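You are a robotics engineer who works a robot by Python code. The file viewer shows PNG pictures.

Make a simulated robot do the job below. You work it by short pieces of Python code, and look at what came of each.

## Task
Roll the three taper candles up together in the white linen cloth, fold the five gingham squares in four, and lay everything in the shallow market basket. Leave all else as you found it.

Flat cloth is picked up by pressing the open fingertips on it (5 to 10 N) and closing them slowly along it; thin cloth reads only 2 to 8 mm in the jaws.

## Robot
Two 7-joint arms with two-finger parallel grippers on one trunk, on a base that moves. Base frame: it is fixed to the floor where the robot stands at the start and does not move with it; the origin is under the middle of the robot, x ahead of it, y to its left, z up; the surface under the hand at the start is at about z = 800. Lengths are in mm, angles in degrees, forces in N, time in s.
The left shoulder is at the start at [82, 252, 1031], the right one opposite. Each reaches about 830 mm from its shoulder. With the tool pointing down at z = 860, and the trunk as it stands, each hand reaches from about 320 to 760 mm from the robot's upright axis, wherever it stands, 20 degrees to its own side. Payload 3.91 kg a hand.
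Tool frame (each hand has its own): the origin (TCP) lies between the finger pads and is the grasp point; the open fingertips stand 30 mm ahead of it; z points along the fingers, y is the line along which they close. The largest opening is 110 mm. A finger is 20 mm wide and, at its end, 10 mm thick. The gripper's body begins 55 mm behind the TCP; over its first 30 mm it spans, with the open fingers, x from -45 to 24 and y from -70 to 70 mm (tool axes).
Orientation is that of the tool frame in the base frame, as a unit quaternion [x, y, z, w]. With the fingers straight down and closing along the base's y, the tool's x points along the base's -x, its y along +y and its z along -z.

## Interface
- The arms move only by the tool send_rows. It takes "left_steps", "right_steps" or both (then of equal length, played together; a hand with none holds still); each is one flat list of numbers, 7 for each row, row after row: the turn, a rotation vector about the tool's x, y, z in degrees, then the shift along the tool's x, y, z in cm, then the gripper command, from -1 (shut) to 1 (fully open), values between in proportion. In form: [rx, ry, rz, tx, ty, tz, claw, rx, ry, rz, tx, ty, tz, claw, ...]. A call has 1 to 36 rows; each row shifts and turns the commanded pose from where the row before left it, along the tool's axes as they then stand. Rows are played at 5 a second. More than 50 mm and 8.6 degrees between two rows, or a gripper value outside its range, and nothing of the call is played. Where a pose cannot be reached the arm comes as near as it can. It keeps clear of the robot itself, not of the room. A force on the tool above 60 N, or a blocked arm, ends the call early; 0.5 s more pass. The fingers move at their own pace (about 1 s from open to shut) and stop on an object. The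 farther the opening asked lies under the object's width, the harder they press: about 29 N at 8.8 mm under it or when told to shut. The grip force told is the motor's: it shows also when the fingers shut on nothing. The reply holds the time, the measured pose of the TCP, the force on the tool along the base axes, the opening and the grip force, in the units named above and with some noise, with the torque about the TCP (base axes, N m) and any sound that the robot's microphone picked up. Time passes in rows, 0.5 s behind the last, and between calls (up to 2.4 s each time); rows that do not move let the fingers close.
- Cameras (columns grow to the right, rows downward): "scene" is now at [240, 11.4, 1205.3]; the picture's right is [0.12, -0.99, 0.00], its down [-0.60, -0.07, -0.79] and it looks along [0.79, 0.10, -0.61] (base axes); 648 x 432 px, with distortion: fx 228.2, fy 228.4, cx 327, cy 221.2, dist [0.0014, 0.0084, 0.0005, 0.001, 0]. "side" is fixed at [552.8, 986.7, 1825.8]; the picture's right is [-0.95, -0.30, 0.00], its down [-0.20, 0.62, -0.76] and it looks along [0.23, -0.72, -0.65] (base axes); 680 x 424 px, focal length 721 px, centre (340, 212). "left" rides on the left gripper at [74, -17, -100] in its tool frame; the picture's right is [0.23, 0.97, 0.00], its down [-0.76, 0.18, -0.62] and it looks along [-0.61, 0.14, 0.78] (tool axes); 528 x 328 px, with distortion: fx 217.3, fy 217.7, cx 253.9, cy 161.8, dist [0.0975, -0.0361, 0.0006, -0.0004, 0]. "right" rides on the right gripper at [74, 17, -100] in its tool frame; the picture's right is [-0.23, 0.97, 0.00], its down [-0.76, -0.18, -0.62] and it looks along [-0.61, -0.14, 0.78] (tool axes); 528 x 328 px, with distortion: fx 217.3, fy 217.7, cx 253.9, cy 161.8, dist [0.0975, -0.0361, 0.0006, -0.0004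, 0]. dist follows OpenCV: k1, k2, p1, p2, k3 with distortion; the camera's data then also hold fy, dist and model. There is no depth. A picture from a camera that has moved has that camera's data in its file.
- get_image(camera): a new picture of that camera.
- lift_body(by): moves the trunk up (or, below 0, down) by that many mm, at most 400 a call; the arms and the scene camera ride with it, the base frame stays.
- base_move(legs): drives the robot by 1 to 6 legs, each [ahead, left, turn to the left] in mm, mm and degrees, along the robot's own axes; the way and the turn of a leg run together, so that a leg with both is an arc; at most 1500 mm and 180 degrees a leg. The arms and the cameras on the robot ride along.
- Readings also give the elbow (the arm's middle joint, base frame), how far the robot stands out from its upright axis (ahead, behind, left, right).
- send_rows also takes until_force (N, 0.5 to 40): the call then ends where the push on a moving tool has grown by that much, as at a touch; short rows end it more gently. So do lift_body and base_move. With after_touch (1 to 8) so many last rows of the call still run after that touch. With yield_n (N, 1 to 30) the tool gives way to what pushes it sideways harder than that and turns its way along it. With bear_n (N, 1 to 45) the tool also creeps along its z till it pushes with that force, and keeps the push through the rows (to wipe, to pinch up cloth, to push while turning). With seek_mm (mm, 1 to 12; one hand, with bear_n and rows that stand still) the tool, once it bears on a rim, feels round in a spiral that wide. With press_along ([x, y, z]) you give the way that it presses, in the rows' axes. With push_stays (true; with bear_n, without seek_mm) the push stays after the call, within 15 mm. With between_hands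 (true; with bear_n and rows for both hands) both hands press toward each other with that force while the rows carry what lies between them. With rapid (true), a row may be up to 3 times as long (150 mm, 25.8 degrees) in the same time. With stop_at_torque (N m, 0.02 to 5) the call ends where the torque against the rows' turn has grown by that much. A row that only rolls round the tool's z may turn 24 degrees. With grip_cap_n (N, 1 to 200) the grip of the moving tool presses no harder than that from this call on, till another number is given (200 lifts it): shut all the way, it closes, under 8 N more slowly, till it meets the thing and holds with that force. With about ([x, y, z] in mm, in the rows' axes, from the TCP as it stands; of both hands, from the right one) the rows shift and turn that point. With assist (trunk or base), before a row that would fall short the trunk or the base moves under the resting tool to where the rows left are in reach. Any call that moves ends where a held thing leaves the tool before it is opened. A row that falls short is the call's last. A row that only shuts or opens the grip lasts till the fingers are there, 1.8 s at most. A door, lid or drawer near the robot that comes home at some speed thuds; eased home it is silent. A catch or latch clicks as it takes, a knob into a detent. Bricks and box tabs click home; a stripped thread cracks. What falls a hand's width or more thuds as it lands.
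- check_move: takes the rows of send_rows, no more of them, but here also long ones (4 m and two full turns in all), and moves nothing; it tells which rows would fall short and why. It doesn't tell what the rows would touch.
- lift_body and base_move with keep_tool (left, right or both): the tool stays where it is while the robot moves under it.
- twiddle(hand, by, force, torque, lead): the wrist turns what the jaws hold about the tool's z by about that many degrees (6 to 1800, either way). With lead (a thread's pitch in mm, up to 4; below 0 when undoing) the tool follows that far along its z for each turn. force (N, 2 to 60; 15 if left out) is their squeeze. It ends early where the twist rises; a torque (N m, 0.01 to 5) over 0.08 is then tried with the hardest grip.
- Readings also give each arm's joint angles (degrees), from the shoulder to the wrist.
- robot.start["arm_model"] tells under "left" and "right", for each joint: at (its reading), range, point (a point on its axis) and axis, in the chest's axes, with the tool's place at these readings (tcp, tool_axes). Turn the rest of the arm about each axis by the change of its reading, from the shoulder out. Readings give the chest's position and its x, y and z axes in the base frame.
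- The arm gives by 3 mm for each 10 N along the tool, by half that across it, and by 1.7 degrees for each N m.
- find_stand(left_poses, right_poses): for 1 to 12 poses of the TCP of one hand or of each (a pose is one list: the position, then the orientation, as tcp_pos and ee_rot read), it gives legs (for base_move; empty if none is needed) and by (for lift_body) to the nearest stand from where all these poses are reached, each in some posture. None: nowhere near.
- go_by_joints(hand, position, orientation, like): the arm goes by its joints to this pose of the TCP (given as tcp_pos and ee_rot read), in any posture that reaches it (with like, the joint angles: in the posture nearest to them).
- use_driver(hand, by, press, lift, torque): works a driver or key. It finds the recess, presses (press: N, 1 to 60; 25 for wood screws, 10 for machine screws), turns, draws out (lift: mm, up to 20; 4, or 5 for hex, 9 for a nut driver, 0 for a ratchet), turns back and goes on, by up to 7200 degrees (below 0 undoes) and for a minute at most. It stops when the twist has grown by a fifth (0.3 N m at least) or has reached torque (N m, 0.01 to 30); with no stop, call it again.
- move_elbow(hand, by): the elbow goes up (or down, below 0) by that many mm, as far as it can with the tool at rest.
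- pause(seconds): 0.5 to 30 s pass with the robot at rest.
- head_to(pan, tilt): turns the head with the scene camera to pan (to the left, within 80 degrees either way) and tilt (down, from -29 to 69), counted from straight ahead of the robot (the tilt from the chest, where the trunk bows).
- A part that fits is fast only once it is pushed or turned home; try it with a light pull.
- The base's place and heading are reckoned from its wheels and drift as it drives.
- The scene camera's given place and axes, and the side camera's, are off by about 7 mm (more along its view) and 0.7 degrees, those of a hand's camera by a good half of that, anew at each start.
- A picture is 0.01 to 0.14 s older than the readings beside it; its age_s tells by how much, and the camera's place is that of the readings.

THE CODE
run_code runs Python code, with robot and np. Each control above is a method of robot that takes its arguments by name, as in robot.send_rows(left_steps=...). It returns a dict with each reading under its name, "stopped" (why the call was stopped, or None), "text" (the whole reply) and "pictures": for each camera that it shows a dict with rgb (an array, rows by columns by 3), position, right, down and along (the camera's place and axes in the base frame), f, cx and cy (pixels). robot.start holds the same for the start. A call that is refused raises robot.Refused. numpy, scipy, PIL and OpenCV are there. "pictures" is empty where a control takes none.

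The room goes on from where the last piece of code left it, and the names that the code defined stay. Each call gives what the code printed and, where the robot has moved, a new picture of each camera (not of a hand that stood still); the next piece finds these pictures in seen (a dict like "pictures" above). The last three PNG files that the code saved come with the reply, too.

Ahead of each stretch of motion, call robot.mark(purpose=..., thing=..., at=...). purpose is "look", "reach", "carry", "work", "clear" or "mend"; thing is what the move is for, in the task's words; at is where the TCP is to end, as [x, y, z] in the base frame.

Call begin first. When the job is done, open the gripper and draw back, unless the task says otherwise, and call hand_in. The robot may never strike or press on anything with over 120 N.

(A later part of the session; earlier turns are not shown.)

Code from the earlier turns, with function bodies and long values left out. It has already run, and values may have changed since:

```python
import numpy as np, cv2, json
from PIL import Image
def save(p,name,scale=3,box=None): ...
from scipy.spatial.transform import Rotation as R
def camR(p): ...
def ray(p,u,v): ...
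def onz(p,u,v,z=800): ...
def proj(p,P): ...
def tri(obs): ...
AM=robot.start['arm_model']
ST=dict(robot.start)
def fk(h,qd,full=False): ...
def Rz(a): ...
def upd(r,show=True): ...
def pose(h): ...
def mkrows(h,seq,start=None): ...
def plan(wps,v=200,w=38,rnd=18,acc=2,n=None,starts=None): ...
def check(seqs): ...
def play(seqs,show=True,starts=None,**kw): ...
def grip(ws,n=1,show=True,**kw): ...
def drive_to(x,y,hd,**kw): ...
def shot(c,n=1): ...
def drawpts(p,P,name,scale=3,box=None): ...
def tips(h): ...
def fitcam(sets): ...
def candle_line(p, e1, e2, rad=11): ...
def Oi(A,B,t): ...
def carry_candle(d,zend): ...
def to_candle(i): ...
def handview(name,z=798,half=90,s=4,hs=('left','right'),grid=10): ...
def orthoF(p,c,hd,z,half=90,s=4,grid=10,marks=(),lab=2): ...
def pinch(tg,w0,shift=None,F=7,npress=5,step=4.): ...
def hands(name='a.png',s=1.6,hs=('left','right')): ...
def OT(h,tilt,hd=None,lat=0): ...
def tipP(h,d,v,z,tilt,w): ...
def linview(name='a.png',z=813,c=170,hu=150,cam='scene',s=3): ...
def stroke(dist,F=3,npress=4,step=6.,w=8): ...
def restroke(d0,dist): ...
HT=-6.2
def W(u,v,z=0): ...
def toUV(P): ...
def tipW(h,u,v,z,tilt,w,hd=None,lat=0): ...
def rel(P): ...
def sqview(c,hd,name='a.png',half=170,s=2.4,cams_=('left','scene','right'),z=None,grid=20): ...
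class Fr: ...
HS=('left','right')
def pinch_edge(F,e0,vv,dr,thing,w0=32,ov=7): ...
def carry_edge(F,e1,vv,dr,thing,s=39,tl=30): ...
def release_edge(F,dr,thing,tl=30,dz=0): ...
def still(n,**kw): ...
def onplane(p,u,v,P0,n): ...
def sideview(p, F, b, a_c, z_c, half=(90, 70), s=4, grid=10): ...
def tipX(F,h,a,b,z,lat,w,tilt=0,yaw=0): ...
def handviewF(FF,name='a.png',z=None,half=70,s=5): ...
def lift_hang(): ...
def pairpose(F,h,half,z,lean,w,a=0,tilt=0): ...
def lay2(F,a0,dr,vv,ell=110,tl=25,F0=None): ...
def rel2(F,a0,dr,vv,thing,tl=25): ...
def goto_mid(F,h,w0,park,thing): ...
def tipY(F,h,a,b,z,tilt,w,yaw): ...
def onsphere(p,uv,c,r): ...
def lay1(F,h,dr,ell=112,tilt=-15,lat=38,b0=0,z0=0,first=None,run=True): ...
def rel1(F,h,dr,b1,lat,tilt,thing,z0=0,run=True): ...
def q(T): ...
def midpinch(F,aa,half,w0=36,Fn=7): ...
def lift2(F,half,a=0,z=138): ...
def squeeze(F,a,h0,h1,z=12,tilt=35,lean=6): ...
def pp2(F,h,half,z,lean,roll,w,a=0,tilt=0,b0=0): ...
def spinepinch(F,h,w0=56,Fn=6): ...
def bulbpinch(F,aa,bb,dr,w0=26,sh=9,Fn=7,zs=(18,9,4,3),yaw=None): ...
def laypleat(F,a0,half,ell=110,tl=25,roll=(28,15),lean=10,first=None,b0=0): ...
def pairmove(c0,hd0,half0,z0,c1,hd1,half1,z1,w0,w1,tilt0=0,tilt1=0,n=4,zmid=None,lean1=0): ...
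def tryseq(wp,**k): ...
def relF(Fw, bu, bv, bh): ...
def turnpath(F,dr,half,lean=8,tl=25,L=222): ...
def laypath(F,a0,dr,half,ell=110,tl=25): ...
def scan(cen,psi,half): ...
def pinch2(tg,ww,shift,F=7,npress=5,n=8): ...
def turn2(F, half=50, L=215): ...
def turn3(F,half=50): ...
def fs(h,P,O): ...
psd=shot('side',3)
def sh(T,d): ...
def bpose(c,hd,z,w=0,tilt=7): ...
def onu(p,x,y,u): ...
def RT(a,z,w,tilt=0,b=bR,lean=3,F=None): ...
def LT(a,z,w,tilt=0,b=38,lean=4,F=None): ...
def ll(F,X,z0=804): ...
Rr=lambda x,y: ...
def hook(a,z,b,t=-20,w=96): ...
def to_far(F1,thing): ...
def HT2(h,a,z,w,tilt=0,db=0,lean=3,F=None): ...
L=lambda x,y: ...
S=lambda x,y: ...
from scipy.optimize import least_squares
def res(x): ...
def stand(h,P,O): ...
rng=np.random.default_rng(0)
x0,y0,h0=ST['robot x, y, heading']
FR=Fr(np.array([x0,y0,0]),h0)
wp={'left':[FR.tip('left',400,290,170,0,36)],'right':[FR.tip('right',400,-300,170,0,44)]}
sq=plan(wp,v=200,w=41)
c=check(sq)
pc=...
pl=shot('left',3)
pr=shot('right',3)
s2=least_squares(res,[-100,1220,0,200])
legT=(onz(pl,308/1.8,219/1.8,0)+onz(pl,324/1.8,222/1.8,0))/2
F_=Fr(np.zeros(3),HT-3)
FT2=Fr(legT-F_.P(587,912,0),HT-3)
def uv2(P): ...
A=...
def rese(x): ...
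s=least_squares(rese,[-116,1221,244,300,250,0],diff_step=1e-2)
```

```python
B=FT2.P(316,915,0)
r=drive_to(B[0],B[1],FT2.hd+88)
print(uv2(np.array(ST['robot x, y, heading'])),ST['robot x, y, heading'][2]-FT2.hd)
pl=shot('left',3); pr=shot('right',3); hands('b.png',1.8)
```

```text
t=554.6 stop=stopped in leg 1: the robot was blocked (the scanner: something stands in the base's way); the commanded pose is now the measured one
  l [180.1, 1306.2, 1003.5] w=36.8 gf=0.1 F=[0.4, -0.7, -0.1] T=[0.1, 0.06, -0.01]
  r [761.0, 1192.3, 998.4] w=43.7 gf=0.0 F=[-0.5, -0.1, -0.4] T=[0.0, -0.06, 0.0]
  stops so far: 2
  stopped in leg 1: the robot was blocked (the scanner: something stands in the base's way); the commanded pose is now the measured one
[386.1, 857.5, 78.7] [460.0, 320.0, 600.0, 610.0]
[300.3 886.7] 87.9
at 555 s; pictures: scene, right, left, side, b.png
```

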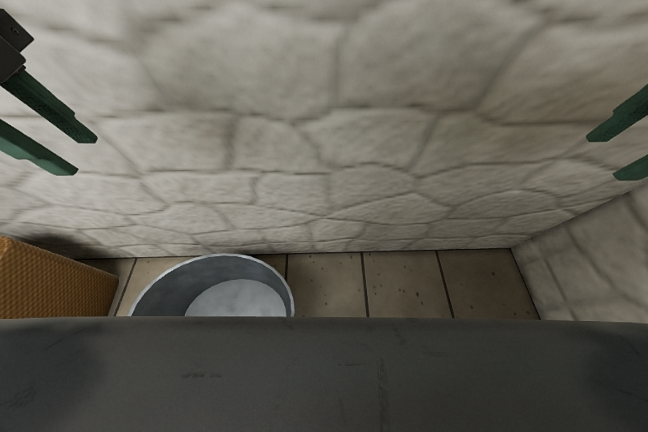

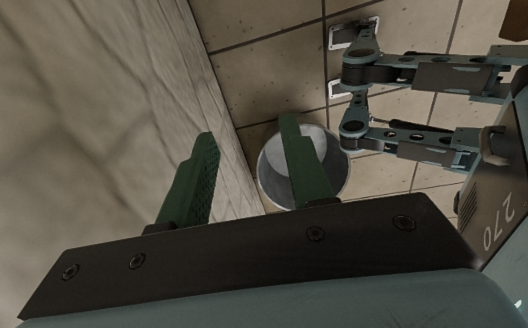

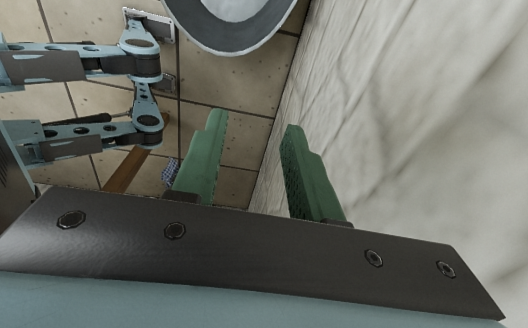

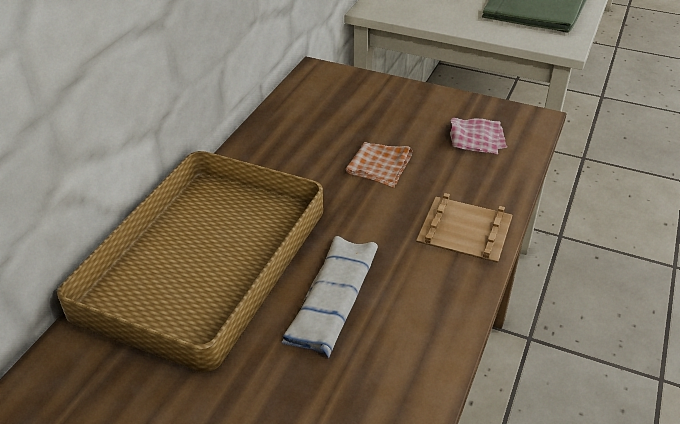

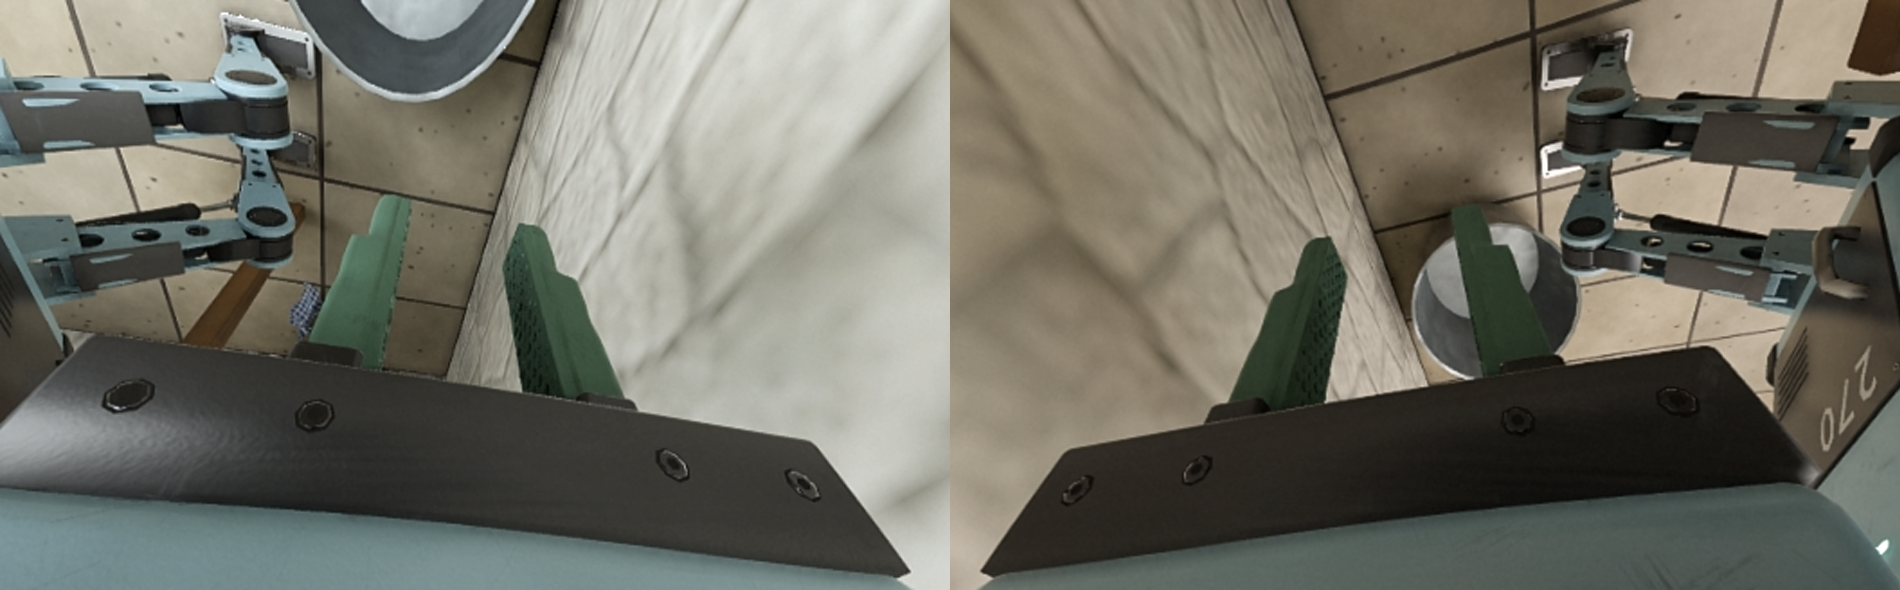

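```python
def body():
    cp=np.array(ST['chest position']); cR=np.array(ST['chest axes']).T
    sh_=cp+cR@np.array([20,-252,0]); x,y,hd=ST['robot x, y, heading']; F=Fr(np.array([x,y,0]),hd)
    print('base',uv2([x,y]),round(hd-FT2.hd,1),'chest',ll(F,cp,0),'pitch',round(np.degrees(np.arcsin(-cR[2,0])),1),'R shoulder',ll(FT2,sh_,0),'R elbow',ll(FT2,np.array(ST['right_elbow']),0),'R tcp',ll(FT2,pose('right')[0],0),'L elbow',ll(FT2,np.array(ST['left_elbow']),0),'L tcp',ll(FT2,pose('left')[0],0),ST['stands out'],ST['trunk travel left (down, up)'],ST['right_joint angles'])
upd(robot.base_move(legs=[[0,0,9]]),False); body()
upd(robot.head_to(pan=-80,tilt=55),False)
upd(robot.lift_body(by=-120)); body()
save(shot('scene',2),'a.png',2.4); hands('b.png',1.8)
```

```text
base [299.6 887.5] 97.1 chest [  65.4   -1.5 1042. ] pitch 34.1 R shoulder [ 541.1  999.5 1030.8] R elbow [ 811.5 1188.8 1083.1] R tcp [ 552.6 1321.3  998.4] L elbow [-262.3 1056.3 1107.9] L tcp [ -34.8 1249.  1003.7] [460.0, 320.0, 600.0, 610.0] [-291.0, 223.0] [140.3, 65.7, -78.2, 123.0, 111.2, -108.0, -28.9]
t=559.8 stop=None
  l [112.8, 1268.8, 884.3] w=36.8 gf=0.0 F=[0.5, -1.0, -0.1] T=[0.13, 0.07, -0.01]
  r [704.8, 1246.1, 879.3] w=43.7 gf=0.1 F=[-0.2, 0.2, -0.1] T=[-0.03, -0.02, 0.0]
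  stops so far: 2
base [299.6 887.4] 97.1 chest [ 93.9  -1.4 922.6] pitch 40.7 R shoulder [ 537.6 1026.4  909.6] R elbow [ 809.3 1221.1  926.9] R tcp [ 552.8 1321.3  879.3] L elbow [-266.5 1101.4  931. ] L tcp [ -35.3 1249.   884.3] [460.0, 320.0, 610.0, 620.0] [-171.0, 343.0] [131.0, 65.6, -57.1, 127.9, 112.2, -115.1, -23.0]
at 560 s; pictures: scene, right, left, side, a.png, b.png
```

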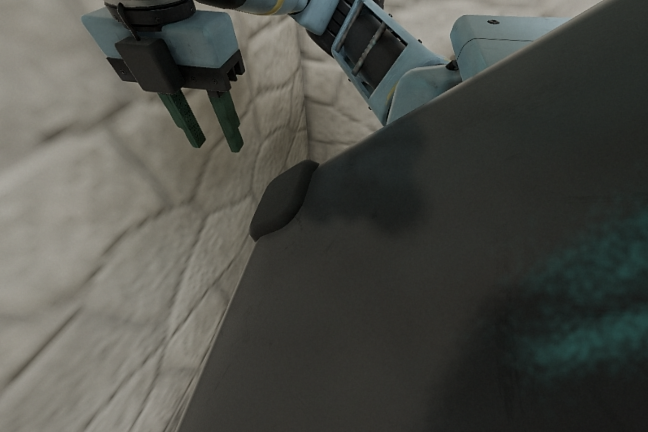

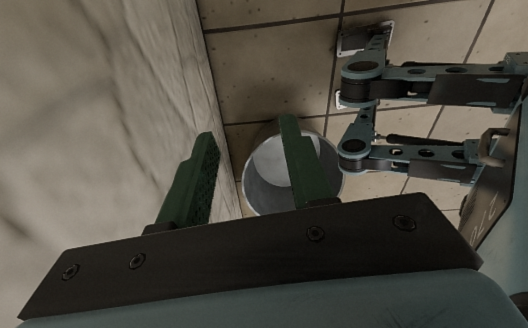

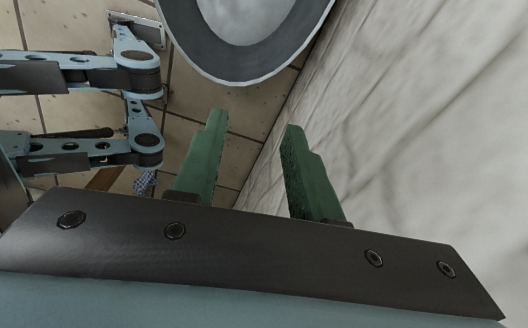

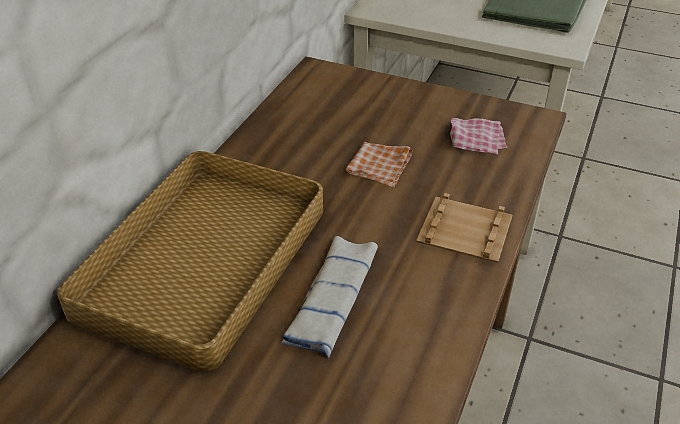

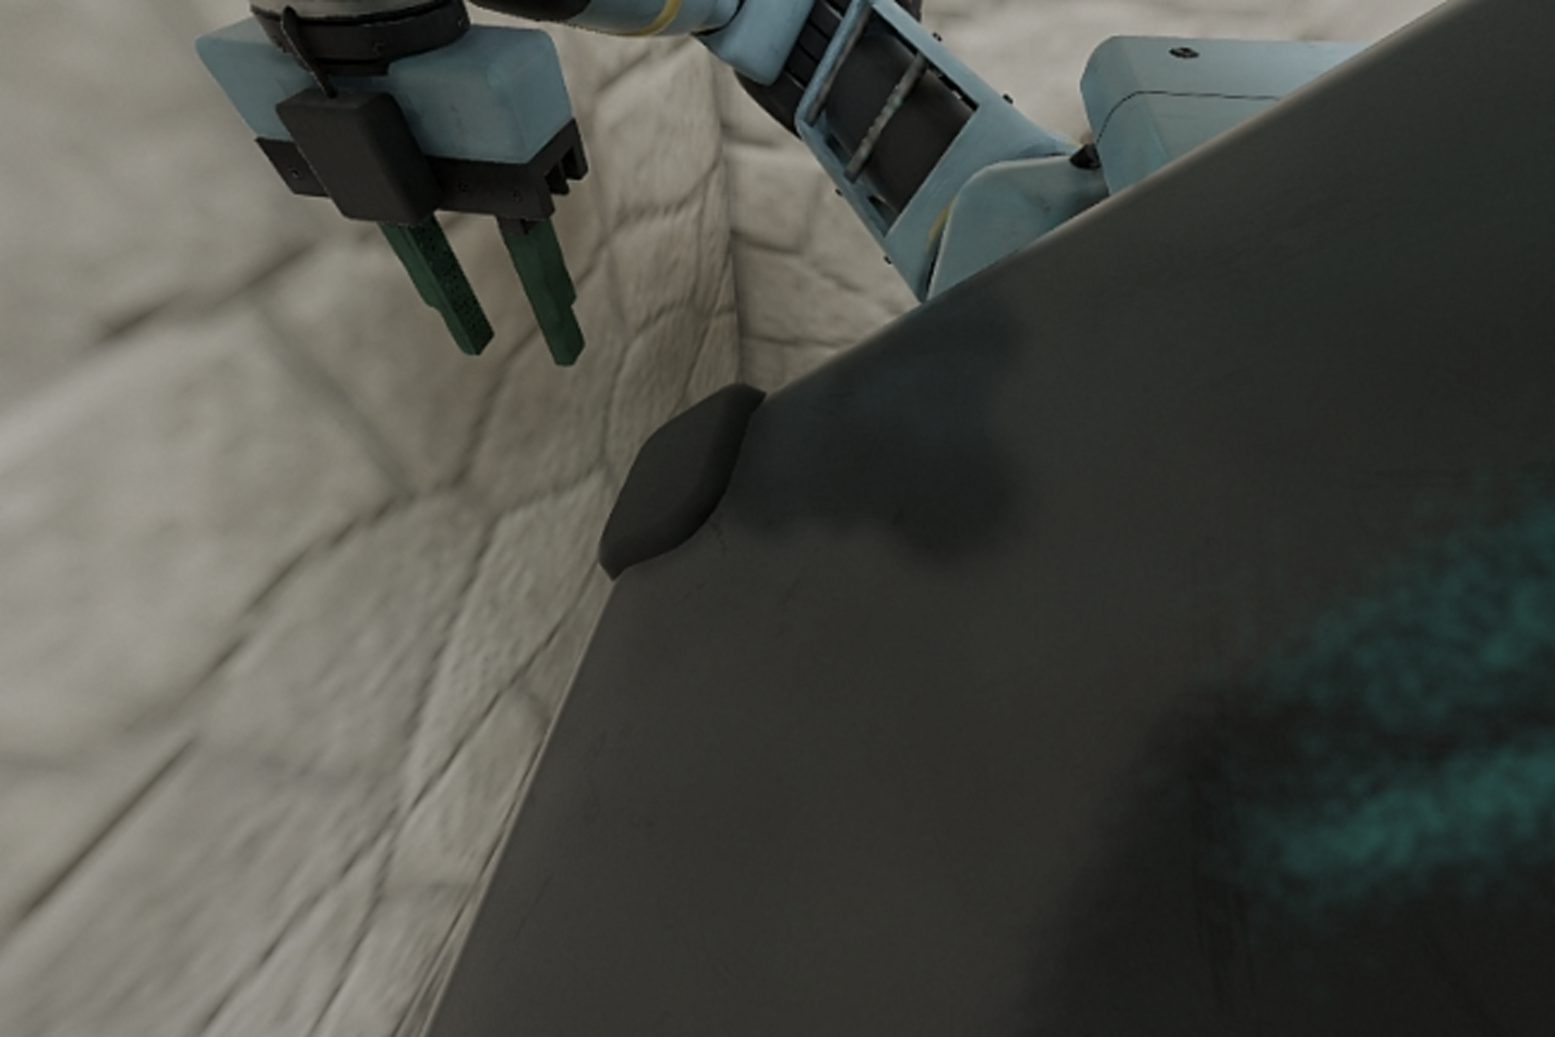

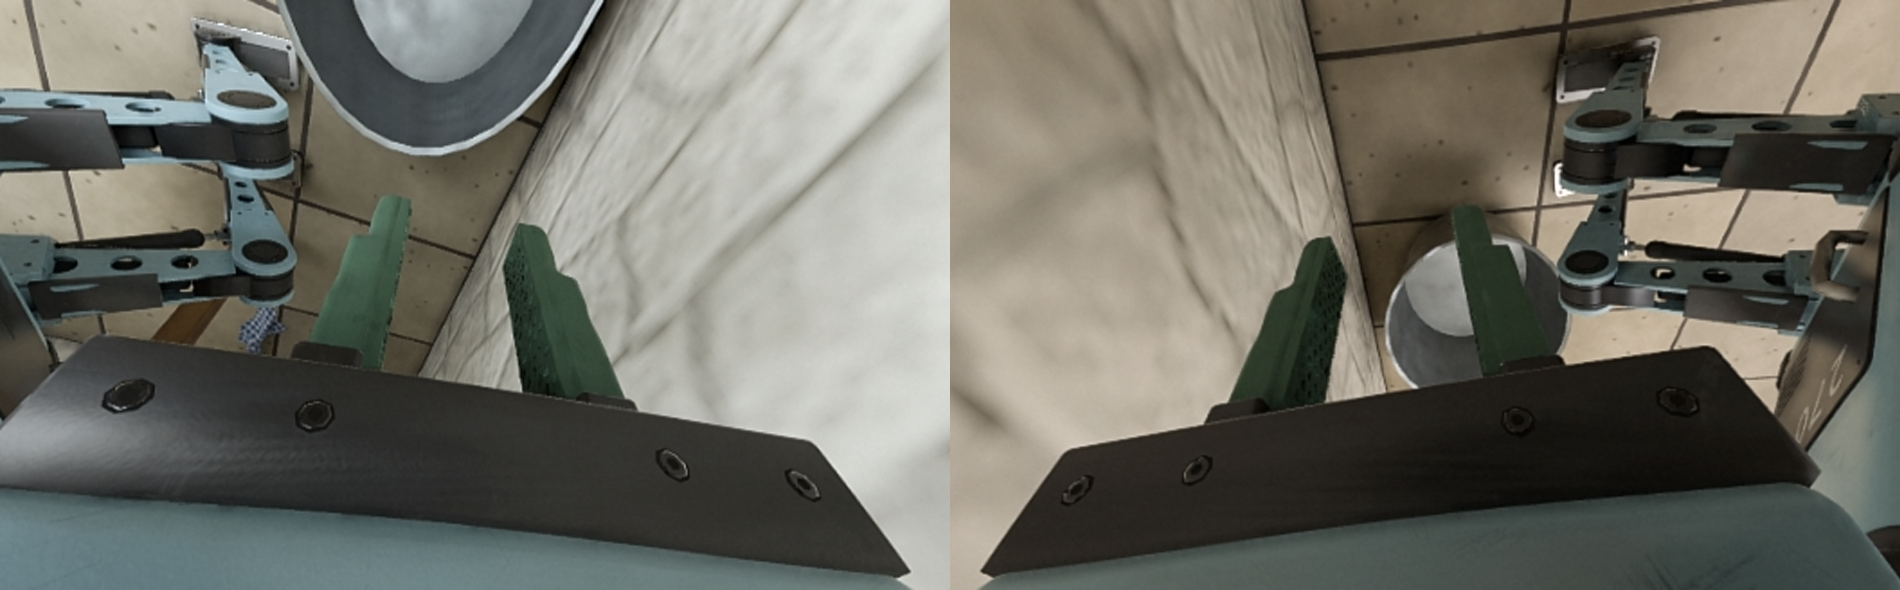

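```python
pl=shot('left',3); pr=shot('right',3)
X,e=tri([(pl,289/1.8,140/1.8),(pr,(1560-950)/1.8,292/1.8)]); x,y,hd=ST['robot x, y, heading']; FR=Fr(np.array([x,y,0]),hd); print('knee',ll(FT2,X,0),ll(FR,X,0),e)
print('rim',[uv2(onz(pl,x/1.8,y/1.8,235)).round().tolist() for x,y in[(280,10),(305,70),(350,125),(425,155)]])
# stored pictures with the right shoulder in view
def overlay(p,cp,cR,qd,name,box,s=4):
    P,O,ax,pts=fk('right',qd,True); im=cv2.resize(np.ascontiguousarray(p['rgb'][box[1]:box[3],box[0]:box[2]]),None,fx=s,fy=s,interpolation=cv2.INTER_CUBIC)
    f=lambda X:tuple(((proj(p,cp+cR@X)[0]-box[:2])*s).astype(int).tolist())
    for i in range(4): cv2.circle(im,f(pts[i]),5,(255,0,0),-1)
    for r_,col in((60,(0,255,0)),(90,(255,255,0))):
        for lat in(-252,):
            for t in np.linspace(0,6.28,60): cv2.circle(im,f(np.array([20+r_*np.cos(t),lat,r_*np.sin(t)])),2,col,-1)
    cv2.line(im,f(pts[1]-ax[1]*90),f(pts[1]+ax[1]*90),(255,0,255),1)
    Image.fromarray(im).save(name)
p0=robot.start['pictures']['side']; st0=robot.start
overlay(p0,np.array(st0['chest position']),np.array(st0['chest axes']).T,st0['right_joint angles'],'a.png',(380,0,680,424),3)
overlay(psd,np.array([326.8,436.1,1039.8]),np.array([[0.8223,-0.0917,-0.5617],[0.1107,0.9939,-0.0001],[0.5582,-0.0621,0.8274]]).T,[143.2,51.9,-81.3,111.8,110.7,-107.0,-26.5],'b.png',(480,120,680,400),4)
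```

```text
knee [ 150.2 1074.1  416.9] [203.7 125.1 416.9] [1.4967600893068986, 1.4967600893067097]
rim [[44.0, 997.0], [110.0, 1039.0], [167.0, 1121.0], [170.0, 1262.0]]
at 560 s; pictures: a.png, b.png
```

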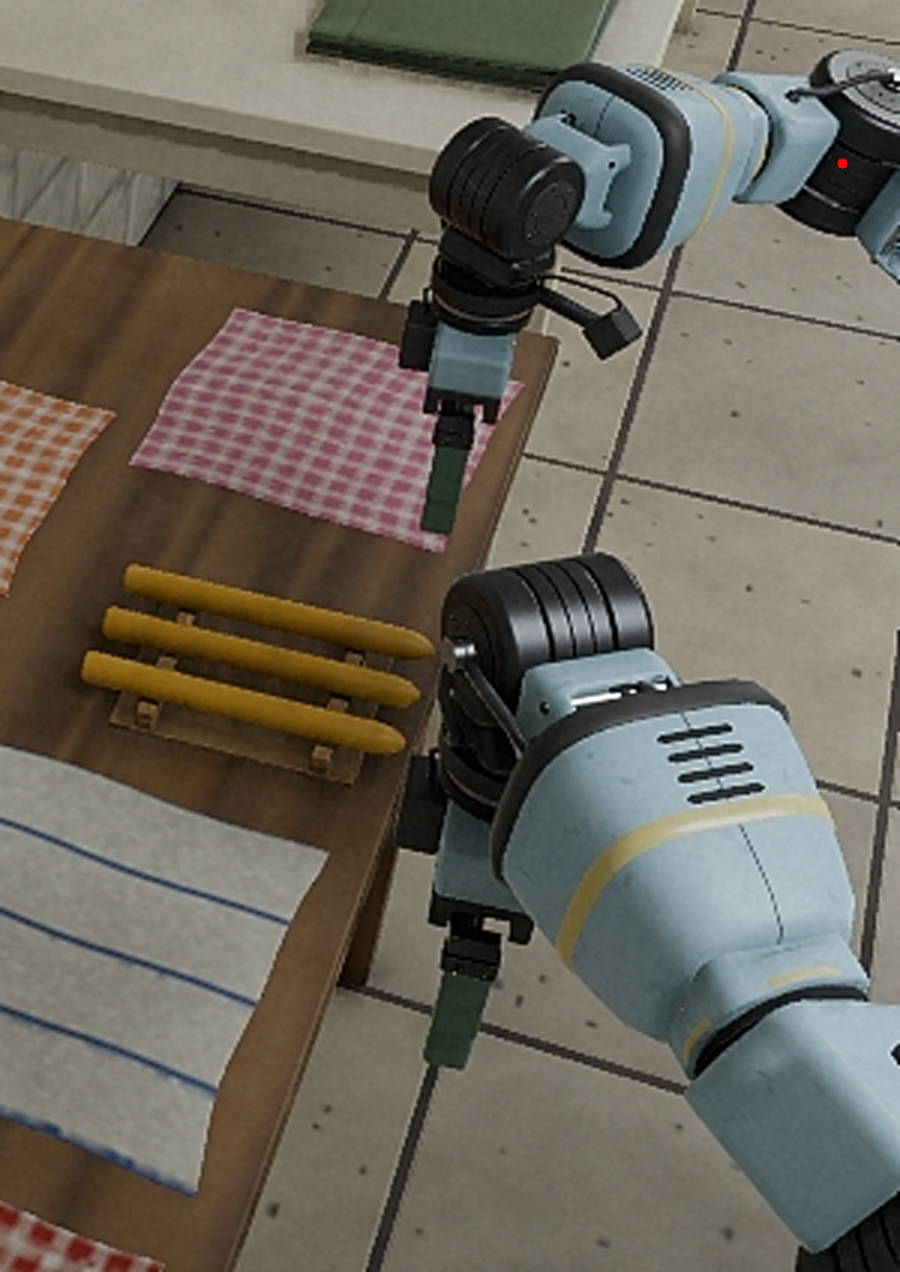

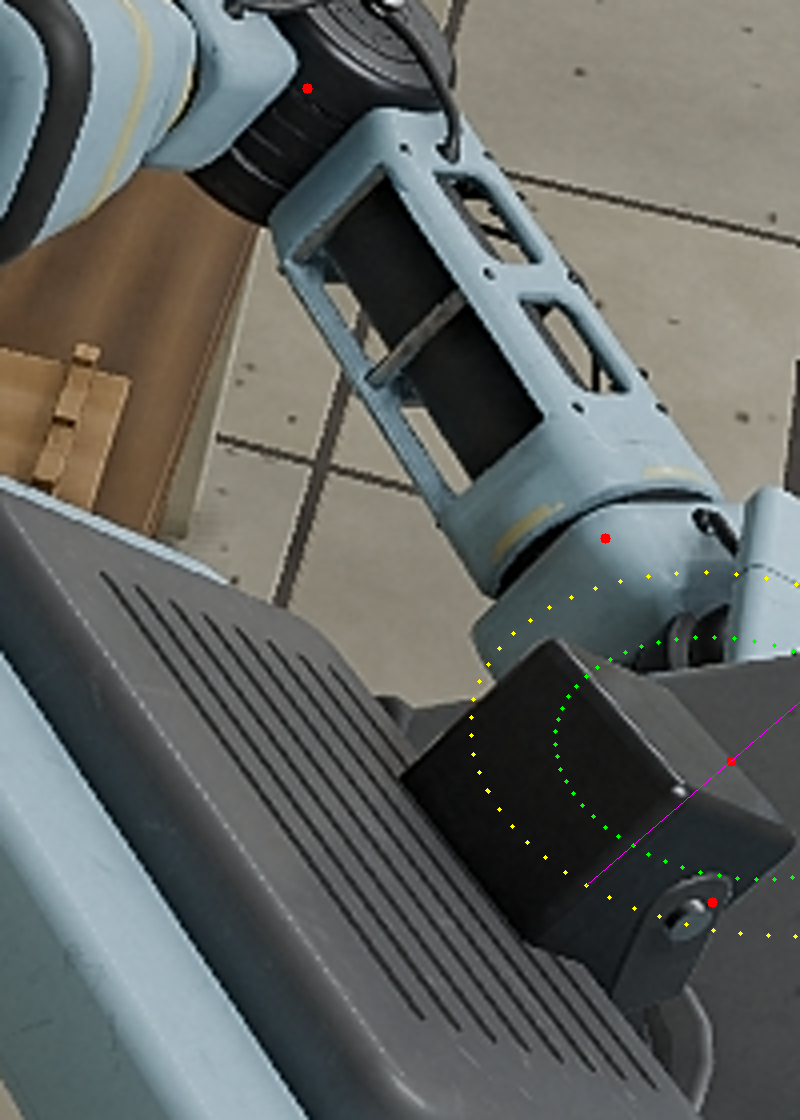

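```python
Fo=Fr(np.array([429.6,668.7,0]),-6.5); piv=Fo.P(82,-252,1031)
print(proj(psd,piv))
for z in (1060,1090,1120):
    print(z,[ (ll(Fo,onz(psd,x,y,z),0)[:2]-[82,-252]).round().tolist() for x,y in[(515,337),(590,362),(625,383),(632,424),(498,398)]])
p=shot('scene',2); cp=np.array(ST['chest position']); cR=np.array(ST['chest axes']).T; piv=cp+cR@np.array([20,-252,0]); pv=ll(FR,piv,0)
for nm,(x,y) in dict(a=(1100,37),b=(1080,80),c=(1368,43),d=(1110,195),screw=(1185,53)).items():
    o,d=ray(p,x/2.4,y/2.4); o_=ll(FR,o,0); d_=np.array([d@FR.eu,d@FR.ev,d[2]])
    print(nm,[((o_+d_*(lat-o_[1])/d_[1])-pv).round().tolist() for lat in(-200,-250,-300)])
```

```text
[[529.47450233 407.76196165]]
1060 [[43.0, -81.0], [-57.0, -79.0], [-102.0, -64.0], [-118.0, -6.0], [39.0, 23.0]]
1090 [[41.0, -55.0], [-54.0, -53.0], [-98.0, -38.0], [-113.0, 17.0], [38.0, 45.0]]
1120 [[40.0, -29.0], [-52.0, -27.0], [-94.0, -13.0], [-108.0, 40.0], [36.0, 67.0]]
a [[65.0, 53.0, 114.0], [54.0, 3.0, 102.0], [42.0, -47.0, 90.0]]
b [[66.0, 53.0, 108.0], [55.0, 3.0, 94.0], [43.0, -47.0, 80.0]]
c [[27.0, 53.0, 114.0], [0.0, 3.0, 102.0], [-27.0, -47.0, 90.0]]
d [[53.0, 53.0, 91.0], [36.0, 3.0, 70.0], [20.0, -47.0, 49.0]]
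screw [[52.0, 53.0, 112.0], [35.0, 3.0, 100.0], [17.0, -47.0, 87.0]]
at 560 s; pictures: none, as the robot has not moved
```

```python
def chestnow(): return np.array(ST['chest position']),np.array(ST['chest axes']).T
def ikE(h,P,O,E,q0,ch=None,we=.05):
    cp,cR=ch or chestnow(); rg=np.array(AM[h]['range']); lo,hi=rg[:,0]+3,rg[:,1]-3
    def f(q_):
        p,o,ax,pts=fk(h,q_,True); return np.r_[cp+cR@p-P,R.from_matrix(cR@o@O.T).as_rotvec()*300,(cp+cR@pts[3]-E)*we,(q_-q0)*.003]
    s=least_squares(f,np.clip(q0,lo+.1,hi-.1),bounds=(lo,hi)); return s.x,np.linalg.norm(s.fun[:6])
def armpts(h,q_,ch=None):
    cp,cR=ch or chestnow(); p,o,ax,pts=fk(h,q_,True); return [ll(FT2,cp+cR@x,0).round().tolist() for x in(pts[1],pts[3],pts[5],p+o[:,2]*30)]
def lookO(z,xhint):
    z=np.array(z,float); z/=np.linalg.norm(z); x=np.array(xhint,float); x-=z*(x@z); x/=np.linalg.norm(x); return np.c_[x,np.cross(z,x),z]
def camat(h,P,O):
    p=dict(ps_cam[h]); P0,O0=ps_pose[h]; M=O@O0.T
    p['position']=P+M@(np.array(p['position'])-P0)
    for k in('right','down','along'): p[k]=M@np.array(p[k])
    return p
ps_cam={'right':pr,'left':pl}; ps_pose={h:pose(h) for h in HS}
q0=np.array(ST['right_joint angles'],float); RT2=Rz(FT2.hd)
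E=FT2.P(815,1165,785)
for wr,az,el in [((800,1330,520),-140,-5),((790,1340,530),-135,0),((780,1330,520),-130,-10)]:
    z=RT2@np.array([np.cos(np.radians(az))*np.cos(np.radians(el)),np.sin(np.radians(az))*np.cos(np.radians(el)),np.sin(np.radians(el))])
    O=lookO(z,[0,0,-1]); P=FT2.P(*wr)+z*190
    qq,e=ikE('right',P,O,E,q0); pcam=camat('right',P,O)
    print(qq.round(),round(e,2),armpts('right',qq),ll(FT2,pcam['position'],0))
    print('   px',proj(pcam,np.array([FT2.P(540,972,802),FT2.P(538,1026,910),FT2.P(590,915,820),FT2.P(540,700,790)])).round().tolist())
```

```text
[  82.   65. -100.   70.  153.  -99. -151.] 0.02 [[538.0, 1026.0, 910.0], [812.0, 1166.0, 782.0], [800.0, 1330.0, 520.0], [632.0, 1189.0, 501.0]] [ 746.2 1256.8  437.6]
   px [[335.0, 205.0], [322.0, 253.0], [374.0, 207.0], [399.0, 141.0]]
[  82.   66.  -97.   72.  151. -105. -148.] 0.01 [[538.0, 1026.0, 910.0], [814.0, 1166.0, 784.0], [790.0, 1340.0, 530.0], [634.0, 1184.0, 530.0]] [ 738.  1257.6  455.6]
   px [[318.0, 180.0], [308.0, 227.0], [355.0, 179.0], [376.0, 114.0]]
[  82.   65.  -99.   73.  142.  -96. -151.] 0.02 [[538.0, 1026.0, 910.0], [812.0, 1167.0, 780.0], [780.0, 1330.0, 520.0], [641.0, 1164.0, 482.0]] [ 744.6 1254.4  430.2]
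   px [[310.0, 231.0], [303.0, 283.0], [346.0, 228.0], [358.0, 163.0]]
at 560 s; pictures: none, as the robot has not moved
```

```python
cp,cR=chestnow(); rg=np.array(AM['right']['range'])
TG=np.array([FT2.P(540,972,802),FT2.P(560,1026,930),FT2.P(590,915,860),FT2.P(540,800,800)])
def vis(px): return np.maximum(0,np.c_[25-px[:,0],px[:,0]-505,20-px[:,1],px[:,1]-(235-0.11*px[:,0]-12)]).max(1)
def cost(q_):
    p,o,ax,pts=fk('right',q_,True); P=cp+cR@p; O=cR@o; pcam=camat('right',P,O)
    c=(TG-pcam['position'])@camR(pcam).T; px=np.c_[254+225*c[:,0]/np.maximum(c[:,2],30),162+225*c[:,1]/np.maximum(c[:,2],30)]
    el=ll(FT2,cp+cR@pts[3],0); wr=ll(FT2,cp+cR@pts[5],0); tp=ll(FT2,P+O[:,2]*30,0); cm=ll(FT2,pcam['position'],0)
    pen=[max(0,1150-el[1]),max(0,wr[1]-1390),max(0,1130-tp[1]),max(0,600-tp[0]),max(0,cm[1]-1420),max(0,el[2]-820)]
    return np.r_[vis(px),np.array(pen),(q_-np.r_[85,60,q0[2:]])*[.1,.1,.05,.05,.05,.05,.05]]
sol=[]
for i in range(30):
    s=least_squares(cost,np.clip(q0+rng.normal(0,30,7),rg[:,0]+8,rg[:,1]-8),bounds=(rg[:,0]+6,rg[:,1]-6),diff_step=1e-2,max_nfev=40); sol.append((s.cost,s.x))
sol.sort(key=lambda x:x[0])
for c,x in sol[:5]:
    p,o=fk('right',x); pcam=camat('right',cp+cR@p,cR@o)
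    print(round(c,1),x.round(),armpts('right',x),proj(pcam,TG).round().tolist())
print(q0)
```

```text
5.1 [  84.   73.  -85.  105.  138. -109.  -59.] [[538.0, 1026.0, 910.0], [835.0, 1150.0, 820.0], [674.0, 1337.0, 635.0], [600.0, 1130.0, 631.0]] [[379.0, 87.0], [512.0, 120.0], [439.0, 30.0], [355.0, 19.0]]
5.3 [  87.   72.  -88.  108.  133. -108.  -64.] [[538.0, 1026.0, 910.0], [830.0, 1160.0, 820.0], [653.0, 1342.0, 646.0], [600.0, 1130.0, 623.0]] [[384.0, 120.0], [512.0, 166.0], [443.0, 76.0], [364.0, 59.0]]
5.8 [  89.   72.  -93.  104.  139. -109.  -59.] [[538.0, 1026.0, 910.0], [829.0, 1162.0, 820.0], [668.0, 1339.0, 625.0], [600.0, 1130.0, 628.0]] [[378.0, 84.0], [512.0, 109.0], [433.0, 25.0], [349.0, 19.0]]
5.8 [  83.   73.  -82.  102.  138. -107.  -67.] [[538.0, 1026.0, 910.0], [835.0, 1150.0, 820.0], [688.0, 1354.0, 640.0], [600.0, 1153.0, 622.0]] [[391.0, 89.0], [508.0, 139.0], [458.0, 42.0], [380.0, 18.0]]
6.3 [  92.   71.  -97.  103.  140. -108.  -60.] [[538.0, 1026.0, 910.0], [827.0, 1168.0, 820.0], [667.0, 1339.0, 619.0], [600.0, 1130.0, 624.0]] [[379.0, 84.0], [512.0, 109.0], [433.0, 26.0], [349.0, 20.0]]
[ 131.    65.6  -57.1  127.9  112.2 -115.1  -23. ]
at 560 s; pictures: none, as the robot has not moved
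```

```python
x=sol[1][1]; p,o=fk('right',x); P=cp+cR@p; O=cR@o
for t in np.linspace(0,1,5): print(armpts('right',q0*(1-t)+x*t))
robot.mark(purpose='look',thing='gap between right shoulder and table, on the way down to the blue square',at=list(P))
r=robot.go_by_joints(hand='right',position=[float(v) for v in P],orientation=[float(v) for v in R.from_matrix(O).as_quat()],like=[float(v) for v in x]); upd(r); body()
pr=shot('right',3); save(pr,'a.png',3)
```

```text
[[538.0, 1026.0, 910.0], [809.0, 1221.0, 927.0], [554.0, 1321.0, 1069.0], [552.0, 1321.0, 849.0]]
[[538.0, 1026.0, 910.0], [813.0, 1215.0, 894.0], [565.0, 1379.0, 977.0], [560.0, 1294.0, 774.0]]
[[538.0, 1026.0, 910.0], [818.0, 1202.0, 864.0], [585.0, 1404.0, 867.0], [571.0, 1251.0, 710.0]]
[[538.0, 1026.0, 910.0], [824.0, 1183.0, 839.0], [614.0, 1392.0, 752.0], [584.0, 1195.0, 659.0]]
[[538.0, 1026.0, 910.0], [830.0, 1160.0, 820.0], [653.0, 1342.0, 646.0], [600.0, 1130.0, 623.0]]
t=561.9 stop=None
  l [112.8, 1269.1, 883.6] w=36.8 gf=0.0 F=[0.5, -0.6, -0.2] T=[0.07, 0.07, -0.01]
  r [732.1, 1076.1, 626.2] w=43.7 gf=0.1 F=[-0.2, 0.4, 0.1] T=[0.02, -0.02, 0.08]
  stops so far: 2
base [299.6 887.5] 97.1 chest [ 94.   -1.4 923.3] pitch 40.6 R shoulder [ 537.6 1026.6  910.3] R elbow [ 829.8 1163.4  824. ] R tcp [ 606.9 1157.8  626.2] L elbow [-267.4 1101.1  931. ] L tcp [ -35.3 1249.3  883.6] [460.0, 320.0, 610.0, 630.0] [-171.0, 343.0] [90.4, 71.7, -91.7, 107.4, 133.8, -107.5, -65.3]
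at 562 s; pictures: scene, right, side, a.png
```

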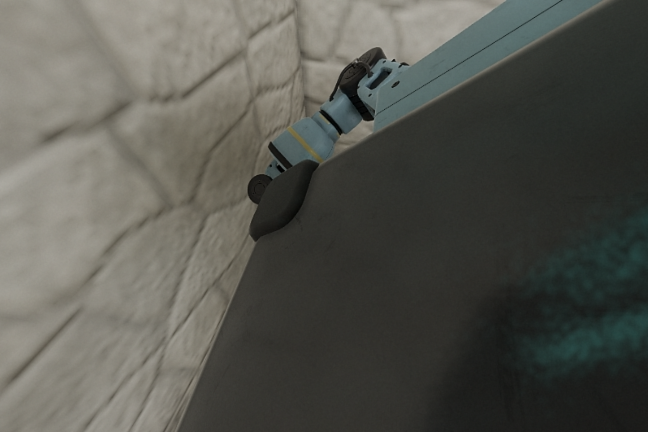

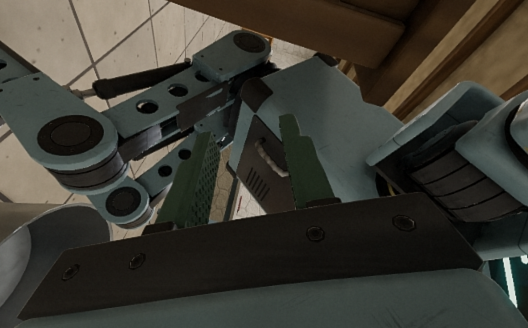

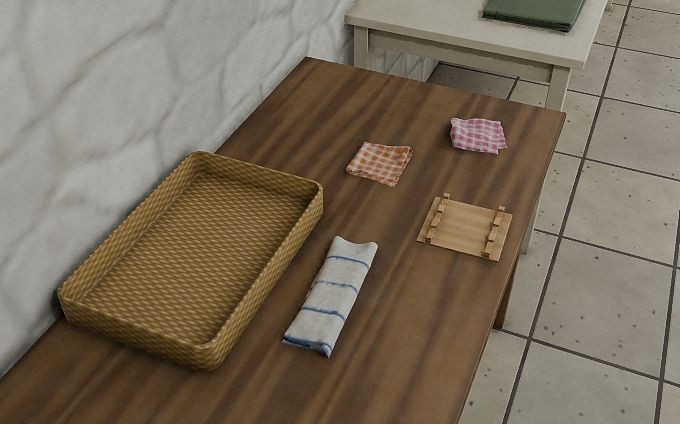

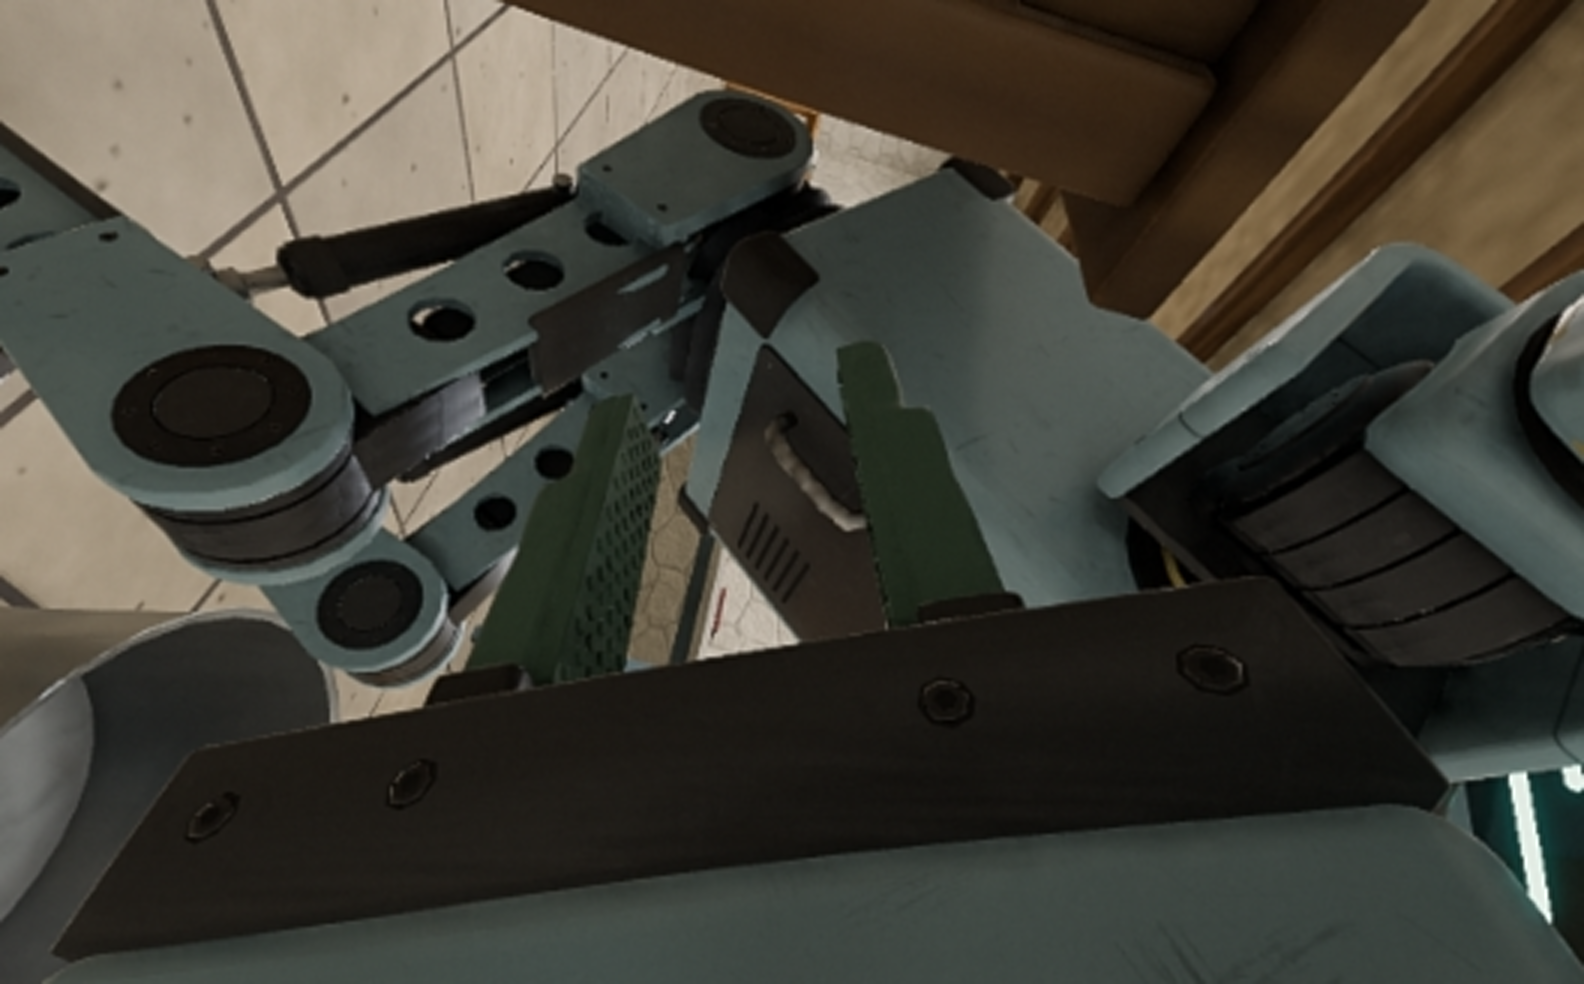

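```python
cp,cR=chestnow(); qn=np.array(ST['right_joint angles']); p_,o_,ax,pts=fk('right',qn,True)
piv=cp+cR@pts[1]; e_lat=-(cR@np.array([0,1,0])); e_j2=cR@ax[1]; e_arm=np.cross(e_lat,e_j2); 
if e_arm[2]>0: e_arm=-e_arm
print('j2 axis',(e_j2@FR.eu).round(2),e_j2[2].round(2),'arm dir',(e_arm@FR.eu).round(2),e_arm[2].round(2))
s=4; box=(250,0,528,260)
im=cv2.resize(np.clip(pr['rgb'][box[1]:box[3],box[0]:box[2]]*1.6,0,255).astype(np.uint8),None,fx=s,fy=s,interpolation=cv2.INTER_CUBIC)
def dots(Ps,col,r_=2):
    for u in (proj(pr,np.array(Ps))-box[:2])*s:
        if abs(u).max()<5000: cv2.circle(im,(int(u[0]),int(u[1])),r_,col,-1)
for z,col in((802,(255,0,0)),(770,(255,128,0))):
    dots([FT2.P(u,972,z) for u in range(540,900,10)]+[FT2.P(540,v,z) for v in range(600,972,10)],col)
dots([FT2.P(588,935,z) for z in range(300,770,10)]+[FT2.P(588,889,z) for z in range(300,770,10)],(0,255,255))
dots([piv+e_j2*t for t in range(-120,121,20)],(255,0,255),3); dots([piv],(255,255,255),6)
Image.fromarray(im).save('a.png')
for nm,(x,y) in dict(frontlow=(1100,485),rearlow=(1395,245),seam=(1185,420),mot1=(1222,515),mot2=(1430,368)).items():
    o,d=ray(pr,x/3,y/3)
    print(nm,[ (lambda X:(round((X-piv)@e_arm),round((X-piv)@e_j2),ll(FT2,X,0).round().tolist()))(o+d*(lat-(o-piv)@e_lat)/(d@e_lat)) for lat in(-60,-30,0,30,60)])
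```

```text
j2 axis -0.65 -0.76 arm dir 0.76 -0.65
frontlow [(45, 89, [481.0, 997.0, 813.0]), (79, 90, [508.0, 1025.0, 790.0]), (113, 92, [534.0, 1053.0, 767.0]), (147, 94, [561.0, 1082.0, 743.0]), (181, 96, [588.0, 1110.0, 720.0])]
rearlow [(-347, 79, [516.0, 706.0, 1074.0]), (-266, 82, [539.0, 769.0, 1019.0]), (-185, 85, [561.0, 832.0, 965.0]), (-103, 88, [584.0, 896.0, 910.0]), (-22, 91, [606.0, 959.0, 855.0])]
seam [(-37, 85, [488.0, 937.0, 869.0]), (7, 87, [514.0, 973.0, 839.0]), (51, 89, [540.0, 1008.0, 809.0]), (95, 92, [566.0, 1044.0, 779.0]), (139, 94, [592.0, 1079.0, 749.0])]
mot1 [(2, 40, [481.0, 995.0, 878.0]), (42, 48, [508.0, 1024.0, 847.0]), (81, 55, [534.0, 1052.0, 816.0]), (120, 63, [561.0, 1081.0, 785.0]), (159, 70, [588.0, 1109.0, 754.0])]
mot2 [(-233, 11, [500.0, 836.0, 1052.0]), (-166, 22, [525.0, 883.0, 1000.0]), (-98, 33, [549.0, 931.0, 948.0]), (-31, 44, [574.0, 979.0, 896.0]), (37, 55, [598.0, 1026.0, 844.0])]
at 562 s; pictures: a.png
```

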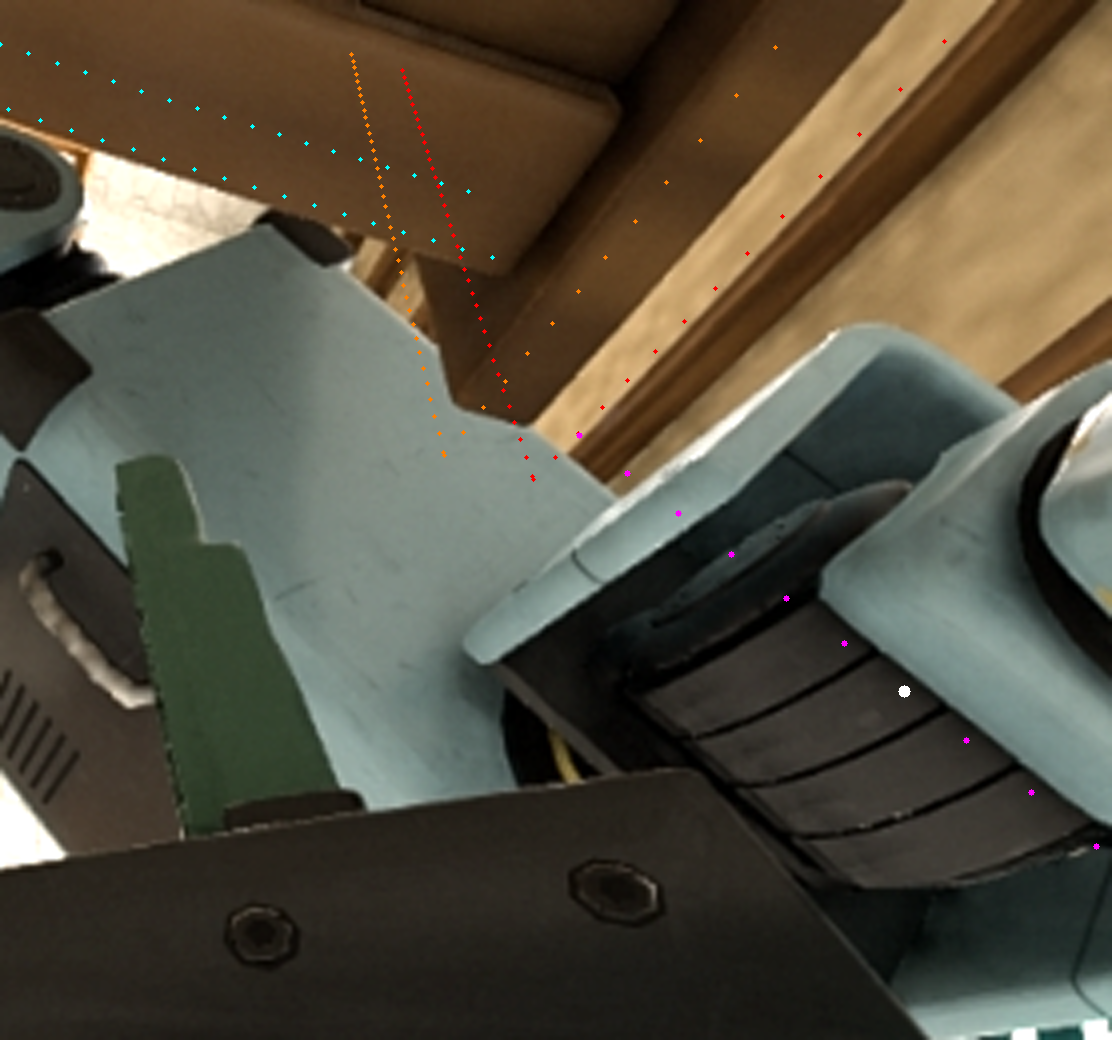

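```python
f=lambda x,y:(250+x/4,y/4)
print('cam',ll(FT2,pr['position'],0))
for nm,(x,y),z in [('top edge',(905,0),802),('top edge',(535,425),802),('under',(455,403),770),('under',(455,403),775),('under',(720,75),772),('front under',(410,255),772),('legtop a',(500,275),772),('legtop b',(620,105),772)]:
    print(nm,z,ll(FT2,onz(pr,*f(x,y),z),0))
save(np.clip(pr['rgb']*2.2,0,255).astype(np.uint8),'a.png',7,box=(330,0,528,190))
for nm,(x,y) in dict(inner=(468,645),seam=(578,550),outer=(835,332),outer2=(880,323),outer3=(1015,405)).items():
    o,d=ray(pr,*f(x,y)); 
    print(nm,[(lambda X:(round((X-piv)@e_arm),round((X-piv)@e_lat),ll(FT2,X,0).round().tolist()))(o+d*(j-(o-piv)@e_j2)/(d@e_j2)) for j in(88,92,96)])
```

```text
cam [ 703.3 1232.5  619.5]
top edge 802 [671.6 949.7 802. ]
top edge 802 [547.1 950.7 802. ]
under 770 [549.8 955.4 770. ]
under 775 [544.7 946.2 775. ]
under 772 [649.5 956.1 772. ]
front under 772 [544.7 842.9 772. ]
legtop a 772 [578.7 922.3 772. ]
legtop b 772 [630. 921. 772.]
inner [(26, -76, [467.0, 981.0, 826.0]), (107, -5, [530.0, 1048.0, 771.0]), (188, 66, [593.0, 1115.0, 716.0])]
seam [(-54, -69, [481.0, 920.0, 878.0]), (48, 0, [540.0, 1004.0, 809.0]), (150, 69, [600.0, 1088.0, 740.0])]
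outer [(-244, -29, [538.0, 782.0, 1001.0]), (-91, 29, [582.0, 902.0, 899.0]), (62, 88, [626.0, 1023.0, 797.0])]
outer2 [(-24, 63, [609.0, 960.0, 858.0]), (70, 97, [634.0, 1033.0, 794.0]), (165, 131, [659.0, 1106.0, 731.0])]
outer3 [(230, 154, [676.0, 1163.0, 695.0]), (256, 164, [684.0, 1182.0, 675.0]), (283, 173, [691.0, 1200.0, 654.0])]
at 562 s; pictures: a.png
```

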